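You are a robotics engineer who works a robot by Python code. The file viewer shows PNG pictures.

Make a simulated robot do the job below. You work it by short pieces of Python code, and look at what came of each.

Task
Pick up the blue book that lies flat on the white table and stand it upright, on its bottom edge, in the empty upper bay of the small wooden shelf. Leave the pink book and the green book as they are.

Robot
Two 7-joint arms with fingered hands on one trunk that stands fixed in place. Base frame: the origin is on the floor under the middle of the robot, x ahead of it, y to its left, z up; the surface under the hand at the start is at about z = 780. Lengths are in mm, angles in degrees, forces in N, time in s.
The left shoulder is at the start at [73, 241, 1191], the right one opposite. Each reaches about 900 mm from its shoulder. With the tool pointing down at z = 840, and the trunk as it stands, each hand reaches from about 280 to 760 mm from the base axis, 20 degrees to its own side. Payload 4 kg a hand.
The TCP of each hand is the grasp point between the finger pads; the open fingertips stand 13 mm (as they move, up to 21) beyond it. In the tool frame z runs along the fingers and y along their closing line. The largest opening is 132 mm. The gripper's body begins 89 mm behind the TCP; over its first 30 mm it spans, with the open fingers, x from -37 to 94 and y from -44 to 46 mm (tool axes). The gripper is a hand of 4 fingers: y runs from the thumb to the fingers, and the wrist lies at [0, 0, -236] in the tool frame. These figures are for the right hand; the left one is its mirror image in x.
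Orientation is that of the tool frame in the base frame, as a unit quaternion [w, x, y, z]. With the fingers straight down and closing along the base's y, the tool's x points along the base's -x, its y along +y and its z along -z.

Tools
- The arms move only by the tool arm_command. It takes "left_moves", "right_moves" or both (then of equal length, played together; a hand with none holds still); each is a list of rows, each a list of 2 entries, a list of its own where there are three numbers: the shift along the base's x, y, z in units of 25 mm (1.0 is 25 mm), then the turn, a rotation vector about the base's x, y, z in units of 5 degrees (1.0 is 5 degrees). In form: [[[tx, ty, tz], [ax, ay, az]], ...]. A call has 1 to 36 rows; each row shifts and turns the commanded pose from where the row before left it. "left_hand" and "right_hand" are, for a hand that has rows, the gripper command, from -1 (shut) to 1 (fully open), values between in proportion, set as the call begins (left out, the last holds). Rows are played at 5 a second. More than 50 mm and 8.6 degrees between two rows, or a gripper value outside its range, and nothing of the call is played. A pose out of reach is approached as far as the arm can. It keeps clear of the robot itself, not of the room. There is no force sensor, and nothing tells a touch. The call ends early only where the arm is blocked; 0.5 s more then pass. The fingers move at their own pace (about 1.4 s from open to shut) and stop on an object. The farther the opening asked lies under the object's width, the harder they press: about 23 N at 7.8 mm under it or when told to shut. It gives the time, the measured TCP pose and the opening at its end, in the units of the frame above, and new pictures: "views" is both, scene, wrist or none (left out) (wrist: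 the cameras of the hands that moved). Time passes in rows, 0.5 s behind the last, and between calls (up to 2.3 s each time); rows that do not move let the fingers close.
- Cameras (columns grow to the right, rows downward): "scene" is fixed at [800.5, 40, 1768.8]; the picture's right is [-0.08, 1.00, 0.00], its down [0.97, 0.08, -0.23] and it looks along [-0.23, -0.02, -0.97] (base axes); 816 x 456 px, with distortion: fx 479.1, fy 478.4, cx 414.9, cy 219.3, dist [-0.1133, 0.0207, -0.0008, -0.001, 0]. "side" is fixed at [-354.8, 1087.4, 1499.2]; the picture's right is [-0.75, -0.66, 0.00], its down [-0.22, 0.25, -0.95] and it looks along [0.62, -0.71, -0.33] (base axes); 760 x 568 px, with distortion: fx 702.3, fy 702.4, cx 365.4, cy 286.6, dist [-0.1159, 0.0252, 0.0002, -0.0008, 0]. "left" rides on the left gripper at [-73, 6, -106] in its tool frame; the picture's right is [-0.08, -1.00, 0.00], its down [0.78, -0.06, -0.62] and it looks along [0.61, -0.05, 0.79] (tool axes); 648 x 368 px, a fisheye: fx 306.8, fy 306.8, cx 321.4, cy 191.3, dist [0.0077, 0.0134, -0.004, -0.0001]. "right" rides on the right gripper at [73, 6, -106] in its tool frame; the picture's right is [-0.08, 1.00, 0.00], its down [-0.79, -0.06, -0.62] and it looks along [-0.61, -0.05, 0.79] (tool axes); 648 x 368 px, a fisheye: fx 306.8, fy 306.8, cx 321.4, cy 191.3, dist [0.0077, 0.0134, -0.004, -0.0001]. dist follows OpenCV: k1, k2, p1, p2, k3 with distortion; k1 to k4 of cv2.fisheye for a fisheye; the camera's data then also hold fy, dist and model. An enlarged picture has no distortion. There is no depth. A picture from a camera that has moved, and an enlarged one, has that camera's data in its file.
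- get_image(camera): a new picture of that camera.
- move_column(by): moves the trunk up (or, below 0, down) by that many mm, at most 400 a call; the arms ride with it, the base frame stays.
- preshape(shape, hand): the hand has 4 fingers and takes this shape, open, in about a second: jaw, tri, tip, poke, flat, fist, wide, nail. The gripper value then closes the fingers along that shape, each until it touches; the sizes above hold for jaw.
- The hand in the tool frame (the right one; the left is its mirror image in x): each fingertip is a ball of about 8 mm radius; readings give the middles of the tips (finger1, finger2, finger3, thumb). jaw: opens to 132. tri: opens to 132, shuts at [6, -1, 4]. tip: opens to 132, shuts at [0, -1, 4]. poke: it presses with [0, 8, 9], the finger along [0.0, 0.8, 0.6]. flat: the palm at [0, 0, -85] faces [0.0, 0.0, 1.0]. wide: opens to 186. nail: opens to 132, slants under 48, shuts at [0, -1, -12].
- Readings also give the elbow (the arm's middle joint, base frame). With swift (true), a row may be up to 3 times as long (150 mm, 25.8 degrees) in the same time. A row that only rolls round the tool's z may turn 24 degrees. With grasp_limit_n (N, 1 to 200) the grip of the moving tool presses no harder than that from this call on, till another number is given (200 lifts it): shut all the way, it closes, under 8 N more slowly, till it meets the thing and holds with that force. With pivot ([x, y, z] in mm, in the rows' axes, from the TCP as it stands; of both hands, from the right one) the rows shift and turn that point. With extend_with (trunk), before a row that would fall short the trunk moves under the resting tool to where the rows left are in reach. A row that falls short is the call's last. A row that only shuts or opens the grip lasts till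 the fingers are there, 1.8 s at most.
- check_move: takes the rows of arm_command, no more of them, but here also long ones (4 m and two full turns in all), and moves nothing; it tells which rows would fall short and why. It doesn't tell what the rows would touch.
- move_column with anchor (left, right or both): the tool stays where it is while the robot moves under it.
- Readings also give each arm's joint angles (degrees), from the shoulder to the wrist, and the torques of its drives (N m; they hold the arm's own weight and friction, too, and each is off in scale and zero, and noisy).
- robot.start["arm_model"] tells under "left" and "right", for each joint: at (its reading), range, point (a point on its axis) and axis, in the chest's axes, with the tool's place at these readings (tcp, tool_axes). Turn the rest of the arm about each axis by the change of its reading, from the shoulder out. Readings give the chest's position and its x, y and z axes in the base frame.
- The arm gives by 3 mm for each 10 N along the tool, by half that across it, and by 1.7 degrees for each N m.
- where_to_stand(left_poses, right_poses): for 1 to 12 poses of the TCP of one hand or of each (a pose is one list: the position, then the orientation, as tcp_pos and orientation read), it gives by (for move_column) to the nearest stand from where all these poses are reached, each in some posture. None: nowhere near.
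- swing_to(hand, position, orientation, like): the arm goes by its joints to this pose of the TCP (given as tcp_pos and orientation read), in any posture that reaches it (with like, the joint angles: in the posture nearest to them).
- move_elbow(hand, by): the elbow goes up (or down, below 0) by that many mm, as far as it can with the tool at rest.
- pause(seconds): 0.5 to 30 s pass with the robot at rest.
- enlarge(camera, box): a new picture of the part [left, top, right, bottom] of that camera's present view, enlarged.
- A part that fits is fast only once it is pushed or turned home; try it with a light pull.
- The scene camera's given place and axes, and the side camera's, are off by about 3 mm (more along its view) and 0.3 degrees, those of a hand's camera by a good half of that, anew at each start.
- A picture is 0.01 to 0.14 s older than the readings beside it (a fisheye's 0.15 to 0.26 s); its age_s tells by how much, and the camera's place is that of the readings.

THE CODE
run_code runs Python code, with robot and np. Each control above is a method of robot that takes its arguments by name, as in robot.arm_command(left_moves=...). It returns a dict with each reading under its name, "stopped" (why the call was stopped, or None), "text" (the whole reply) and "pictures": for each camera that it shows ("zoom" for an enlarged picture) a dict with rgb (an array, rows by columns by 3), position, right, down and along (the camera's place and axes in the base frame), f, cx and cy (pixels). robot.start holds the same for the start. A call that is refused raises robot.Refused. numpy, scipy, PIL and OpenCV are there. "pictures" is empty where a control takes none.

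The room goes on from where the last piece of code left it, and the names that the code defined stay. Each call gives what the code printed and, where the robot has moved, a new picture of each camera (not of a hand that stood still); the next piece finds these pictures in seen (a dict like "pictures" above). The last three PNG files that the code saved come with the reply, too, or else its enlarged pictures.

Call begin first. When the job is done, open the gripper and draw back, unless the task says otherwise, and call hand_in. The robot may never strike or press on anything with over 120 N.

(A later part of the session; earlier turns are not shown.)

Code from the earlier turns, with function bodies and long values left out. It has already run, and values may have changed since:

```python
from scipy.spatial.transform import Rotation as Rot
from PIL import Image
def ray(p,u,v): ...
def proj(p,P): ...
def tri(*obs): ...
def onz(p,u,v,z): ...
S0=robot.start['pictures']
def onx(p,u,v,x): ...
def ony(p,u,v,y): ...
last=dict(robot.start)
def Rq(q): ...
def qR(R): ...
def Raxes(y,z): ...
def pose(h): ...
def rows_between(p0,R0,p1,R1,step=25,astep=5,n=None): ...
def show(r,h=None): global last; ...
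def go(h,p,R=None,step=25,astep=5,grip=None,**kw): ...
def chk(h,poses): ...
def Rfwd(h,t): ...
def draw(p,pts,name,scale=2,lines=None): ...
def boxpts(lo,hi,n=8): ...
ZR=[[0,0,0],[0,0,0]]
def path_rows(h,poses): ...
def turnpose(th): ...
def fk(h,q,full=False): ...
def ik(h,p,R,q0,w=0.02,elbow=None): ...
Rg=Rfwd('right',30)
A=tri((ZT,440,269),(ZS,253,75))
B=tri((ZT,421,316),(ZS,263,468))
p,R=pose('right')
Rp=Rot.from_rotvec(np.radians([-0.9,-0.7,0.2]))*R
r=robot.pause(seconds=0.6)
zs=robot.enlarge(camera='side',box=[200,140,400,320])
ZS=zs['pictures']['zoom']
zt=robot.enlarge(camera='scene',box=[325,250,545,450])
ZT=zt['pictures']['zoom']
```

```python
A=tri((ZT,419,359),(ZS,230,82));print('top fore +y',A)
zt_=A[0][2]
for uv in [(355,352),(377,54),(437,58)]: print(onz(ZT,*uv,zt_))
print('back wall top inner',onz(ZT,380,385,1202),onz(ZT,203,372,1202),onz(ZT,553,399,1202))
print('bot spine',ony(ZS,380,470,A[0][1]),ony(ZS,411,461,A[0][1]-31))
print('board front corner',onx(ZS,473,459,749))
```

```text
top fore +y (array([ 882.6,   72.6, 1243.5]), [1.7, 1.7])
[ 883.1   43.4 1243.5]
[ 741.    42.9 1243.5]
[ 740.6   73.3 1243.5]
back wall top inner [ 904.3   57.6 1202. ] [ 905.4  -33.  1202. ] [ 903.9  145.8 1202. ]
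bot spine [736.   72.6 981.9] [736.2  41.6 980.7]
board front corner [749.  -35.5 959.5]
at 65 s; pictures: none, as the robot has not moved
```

```python
r=robot.arm_command(right_moves=[[[5/25,0,-4/25],[0,-0.1/5,0]]]*3+[ZR]*2);show(r,'right')
for i in range(5):
    r=robot.arm_command(right_moves=[[[0,0,-2/25],[0,0,0]],ZR])
    last.update({k:v for k,v in r.items() if k!='pictures'})
    print(r['right_tcp_pos'],r['right_joint torques'],r['stopped'])
zs=robot.enlarge(camera='side',box=[255,250,345,320]);ZS=zs['pictures']['zoom']
zt=robot.enlarge(camera='scene',box=[325,250,545,450]);ZT=zt['pictures']['zoom']
```

```text
t 65.7 stopped None
right [ 804.1   54.9 1177.8] axes [[0.481, 0.01, 0.877], [-0.003, -1.0, 0.012], [0.877, -0.008, -0.481]] w 26.3
  q [123.7, -8.2, 53.9, 56.2, 74.3, 49.5, -9.6] elbow [378.3, -166.7, 1338.4]
  tips [[23.0, 19.8, 4.7], [-0.7, 20.0, 5.4], [-23.0, 20.4, 4.6], [0.4, -22.9, 3.1]] tq [20.18, 5.03, 3.5, -5.77, -1.17, -0.26, 0.07]
[804.5, 55.1, 1176.0] [19.83, 4.08, 3.68, -6.15, -1.15, -0.24, 0.03] None
[803.6, 54.9, 1174.8] [19.59, 4.98, 3.6, -5.97, -1.14, -0.23, 0.02] None
[804.4, 53.5, 1172.7] [20.07, 3.99, 3.51, -5.76, -1.16, -0.2, 0.04] None
[804.5, 54.2, 1170.4] [19.9, 4.09, 3.68, -5.62, -1.0, -0.2, 0.02] None
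[804.3, 53.9, 1170.0] [17.1, 3.1, 3.59, -4.29, -0.19, 0.0, -0.06] None
at 68 s; pictures: scene, right, side, 135_zoom.png, 136_zoom.png
```

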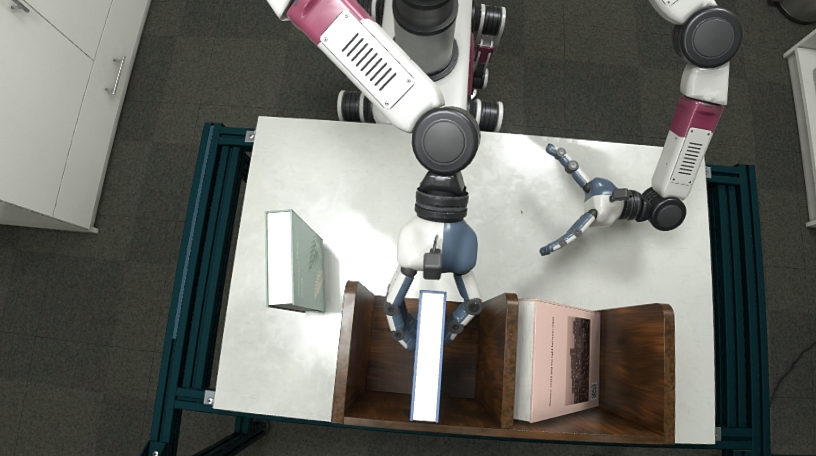

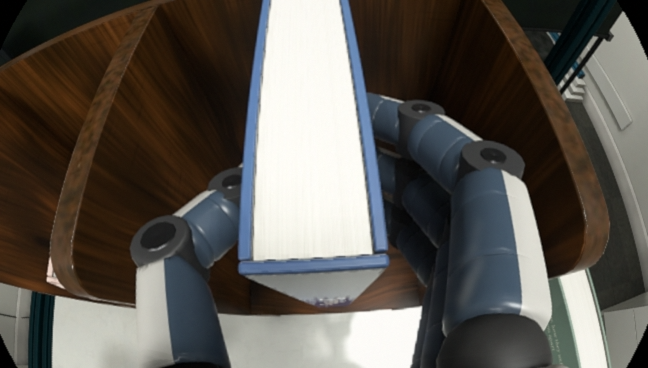

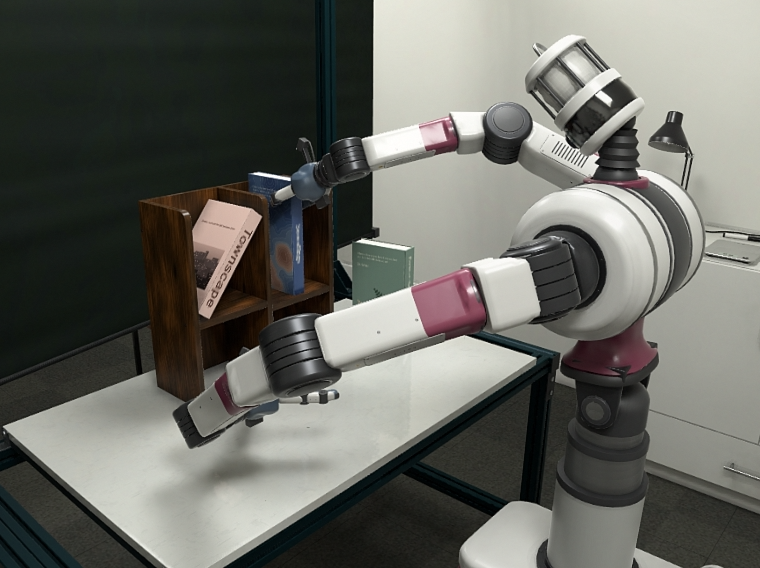

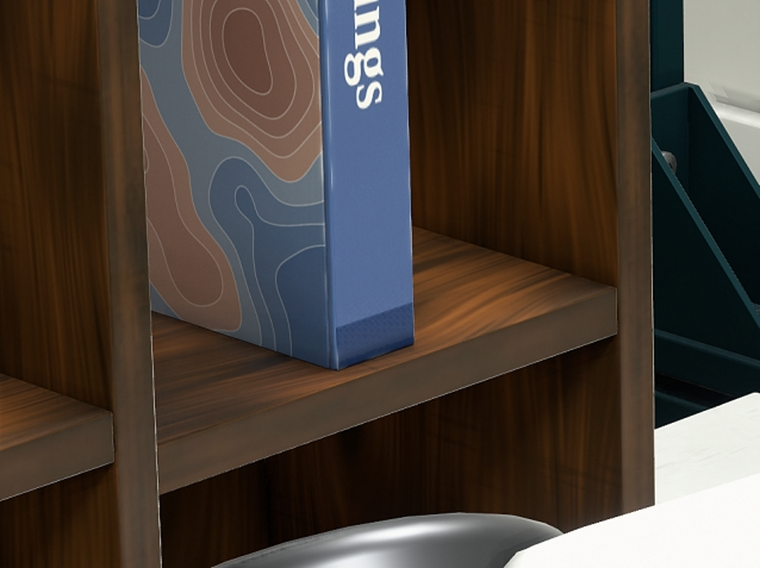

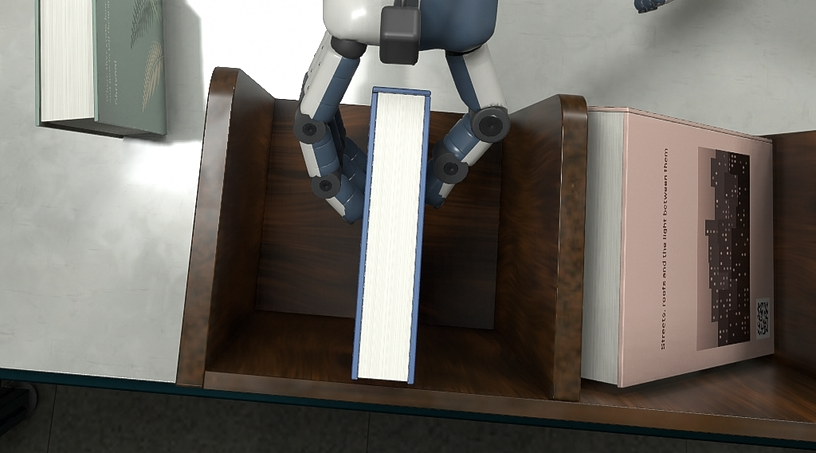

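```python
r=robot.arm_command(right_moves=[[[0,0,0.7/25],[0,0,0]],ZR]);show(r,'right')
r=robot.arm_command(right_moves=[ZR]*3,right_hand=-0.45);show(r,'right')
r=robot.arm_command(right_moves=[ZR]*4,right_hand=-0.05);show(r,'right')
zt=robot.enlarge(camera='scene',box=[325,250,545,450]);ZT=zt['pictures']['zoom']
```

```text
t 68.9 stopped None
right [ 804.1   54.  1170.1] axes [[0.482, 0.01, 0.876], [-0.006, -1.0, 0.015], [0.876, -0.013, -0.482]] w 26.3
  q [123.2, -8.1, 53.3, 56.8, 73.3, 49.2, -8.2] elbow [376.4, -167.5, 1332.3]
  tips [[23.0, 19.8, 4.7], [-0.7, 20.0, 5.4], [-23.0, 20.4, 4.6], [0.4, -22.9, 3.1]] tq [17.68, 3.91, 3.52, -4.34, -0.33, -0.07, -0.02]
t 70.3 stopped None
right [ 804.1   54.  1167.6] axes [[0.478, 0.01, 0.878], [-0.006, -1.0, 0.015], [0.878, -0.013, -0.478]] w 34.7
  q [123.3, -8.1, 53.2, 56.9, 73.1, 49.1, -7.9] elbow [376.4, -167.5, 1332.3]
  tips [[23.2, 25.7, 5.6], [-0.1, 25.3, 6.3], [-23.4, 25.8, 6.5], [-0.4, -26.7, 3.9]] tq [18.33, 3.88, 3.53, -5.36, -0.7, -0.12, 0.0]
t 71.7 stopped None
right [ 804.1   54.  1167.6] axes [[0.478, 0.01, 0.878], [-0.006, -1.0, 0.015], [0.878, -0.013, -0.478]] w 61.0
  q [123.3, -8.1, 53.2, 56.9, 73.1, 49.1, -7.9] elbow [376.4, -167.5, 1332.3]
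  tips [[22.6, 38.9, 6.7], [0.2, 39.3, 5.5], [-23.0, 39.1, 6.4], [-0.1, -39.6, 3.0]] tq [18.5, 4.05, 3.4, -5.29, -0.69, -0.09, 0.02]
at 72 s; pictures: scene, right, side, 141_zoom.png
```

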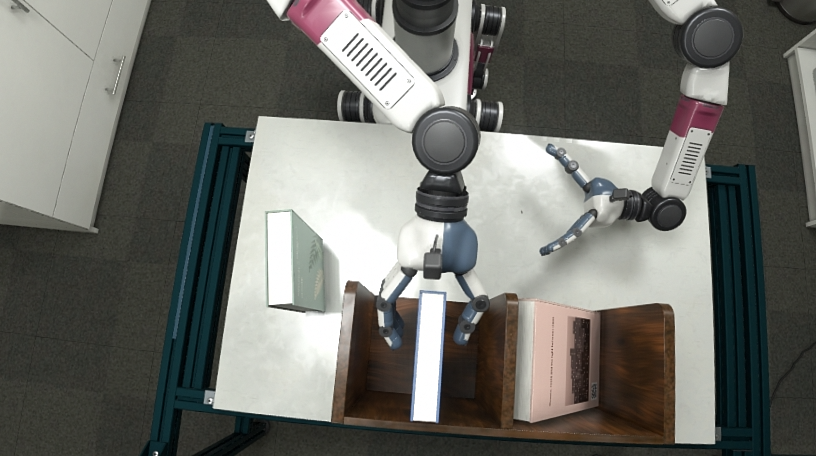

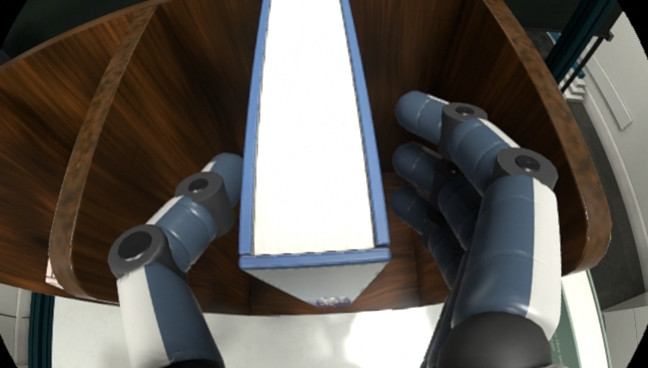

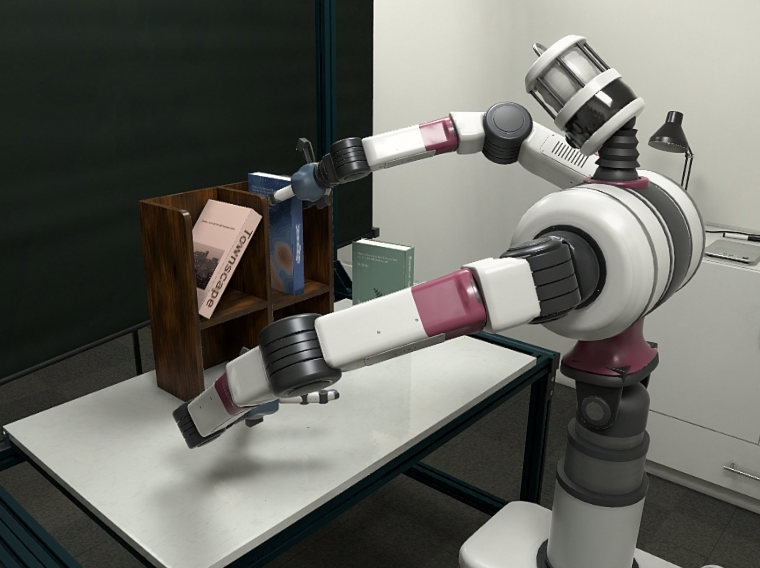

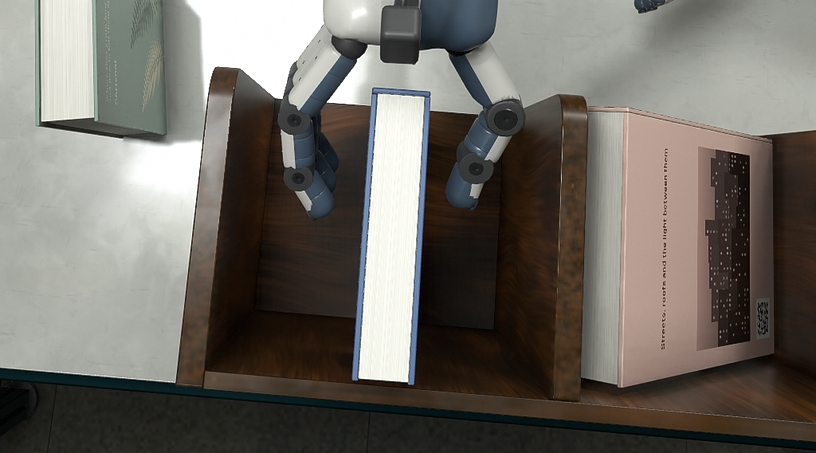

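```python
p,R=pose('right')
r=go('right',p+[-110,0,50],R,step=10)
r=go('right',[580,20,1235],R,step=20,grip=1)
r=robot.pause(seconds=3);show(r)
zs=robot.enlarge(camera='side',box=[125,150,435,400]);ZS=zs['pictures']['zoom']
zt=robot.enlarge(camera='scene',box=[240,170,700,455]);ZT=zt['pictures']['zoom']
S=robot.get_image(camera='scene')['pictures']['scene']
Image.fromarray(np.hstack([S0['scene']['rgb'][180:456,240:700],S['rgb'][180:456,240:700]])).save('a.png')
Image.fromarray(ZS['rgb']).save('b.png');Image.fromarray(ZT['rgb']).save('c.png')
```

```text
t 74.8 stopped None
right [ 694.1   54.3 1218.3] axes [[0.478, 0.008, 0.878], [-0.008, -1.0, 0.014], [0.878, -0.014, -0.478]] w 61.0
  q [139.3, -1.4, 57.0, 85.0, 72.8, 58.2, 6.1] elbow [330.2, -208.1, 1417.1]
  tips [[22.6, 38.9, 6.7], [0.2, 39.3, 5.5], [-23.0, 39.1, 6.4], [-0.1, -39.6, 3.0]] tq [15.55, 5.12, 4.11, -5.12, -0.7, 0.23, 0.03]
t 76.6 stopped None
right [ 579.3   20.5 1234.8] axes [[0.477, 0.009, 0.879], [-0.005, -1.0, 0.013], [0.879, -0.011, -0.477]] w 130.5
  q [151.7, 6.7, 61.2, 110.2, 74.3, 65.2, 17.8] elbow [274.2, -253.3, 1472.1]
  tips [[23.5, 74.7, 4.9], [0.1, 74.5, 4.0], [-22.4, 73.1, 4.3], [0.0, -74.7, 3.2]] tq [11.1, 4.01, 3.6, -5.63, -0.73, 0.35, -0.05]
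t 79.6 stopped None
left [540.6 259.2 899.9] axes [[-0.003, -0.005, -1.0], [1.0, 0.001, -0.003], [0.001, -1.0, 0.005]] w 180.9
  q [74.3, 51.0, 67.6, 57.7, 14.1, -85.9, -39.5] elbow [290.5, 490.9, 1098.5]
  tips [[-23.0, 99.4, -11.1], [-0.4, 100.5, -10.4], [23.8, 99.1, -9.7], [-0.3, -100.7, -13.8]] tq [14.59, 3.98, 5.47, -0.5, 0.79, -0.63, -0.06]
right [ 579.5   20.7 1234.6] axes [[0.478, 0.01, 0.878], [-0.006, -1.0, 0.015], [0.878, -0.013, -0.478]] w 130.5
  q [151.7, 6.6, 61.2, 110.1, 74.4, 65.2, 17.7] elbow [276.3, -252.6, 1472.7]
  tips [[23.5, 74.7, 4.9], [0.1, 74.5, 4.0], [-22.4, 73.1, 4.3], [0.0, -74.7, 3.2]] tq [11.47, 4.34, 3.59, -5.36, -0.79, 0.33, -0.02]
at 80 s; pictures: scene, right, side, a.png, b.png, c.png
```

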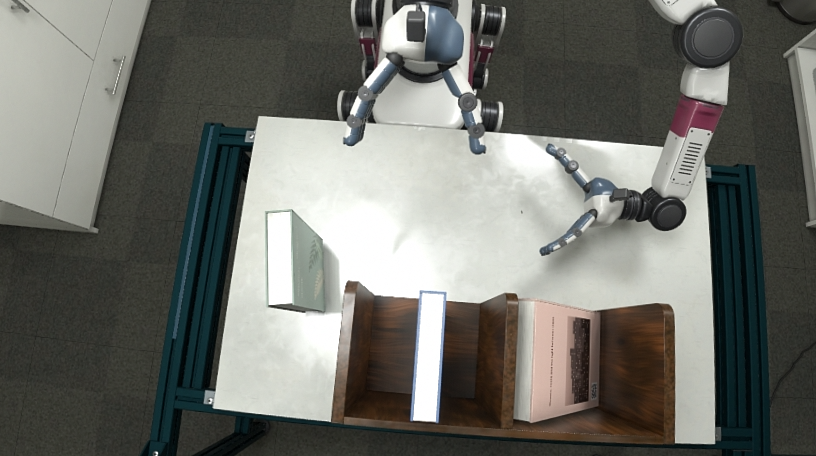

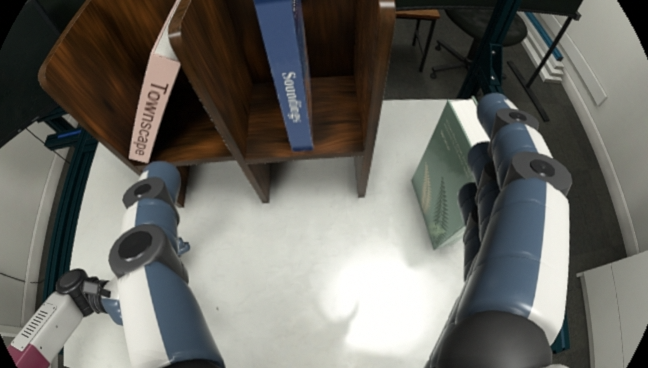

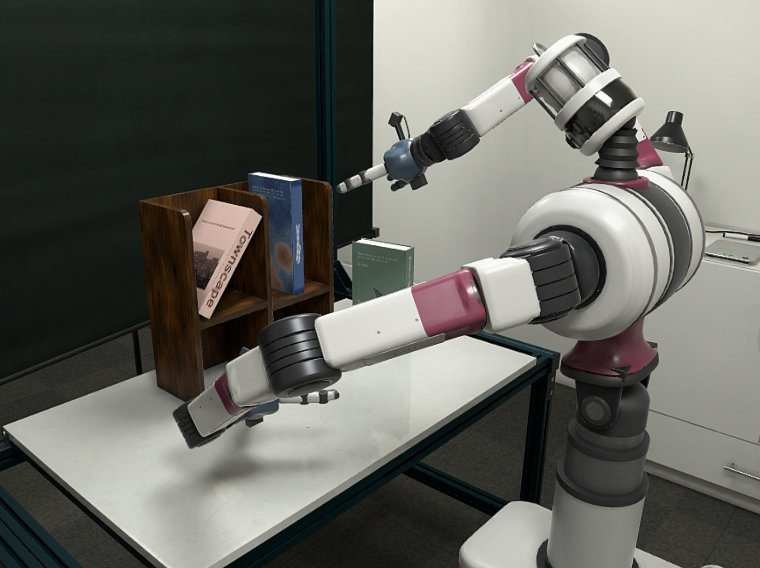

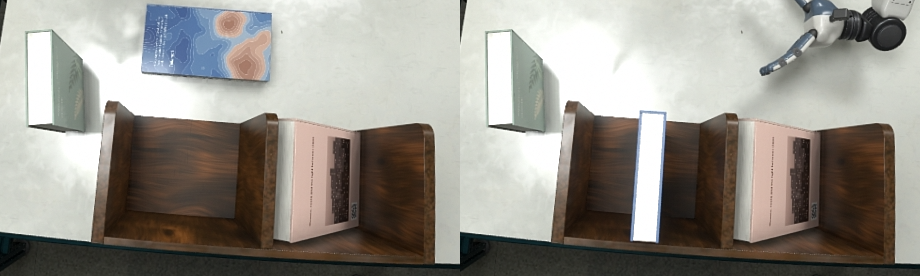

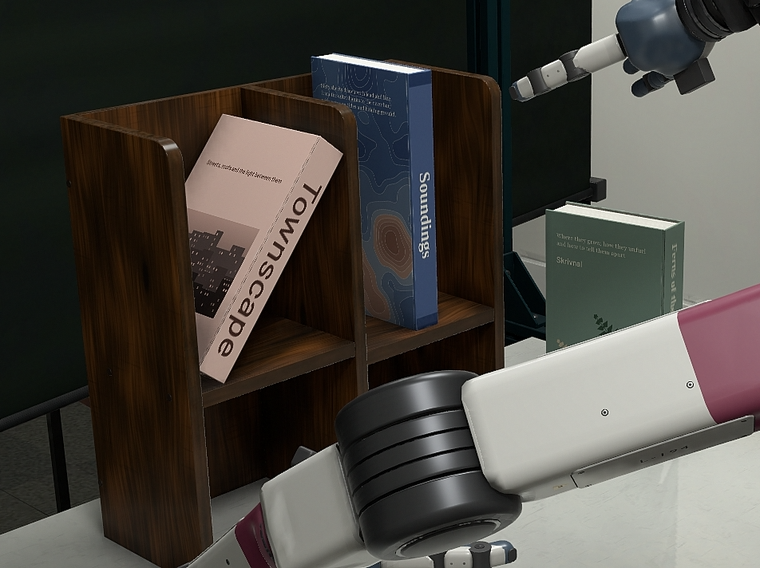

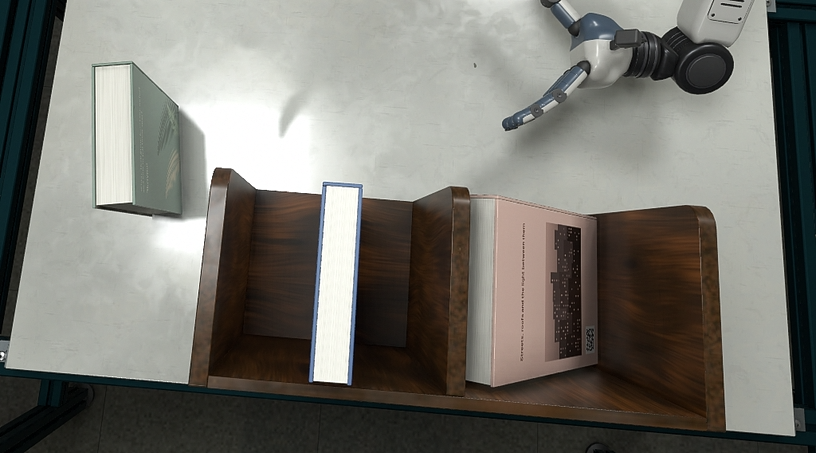

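Request:
hand_in()

```text
Handed in.
```

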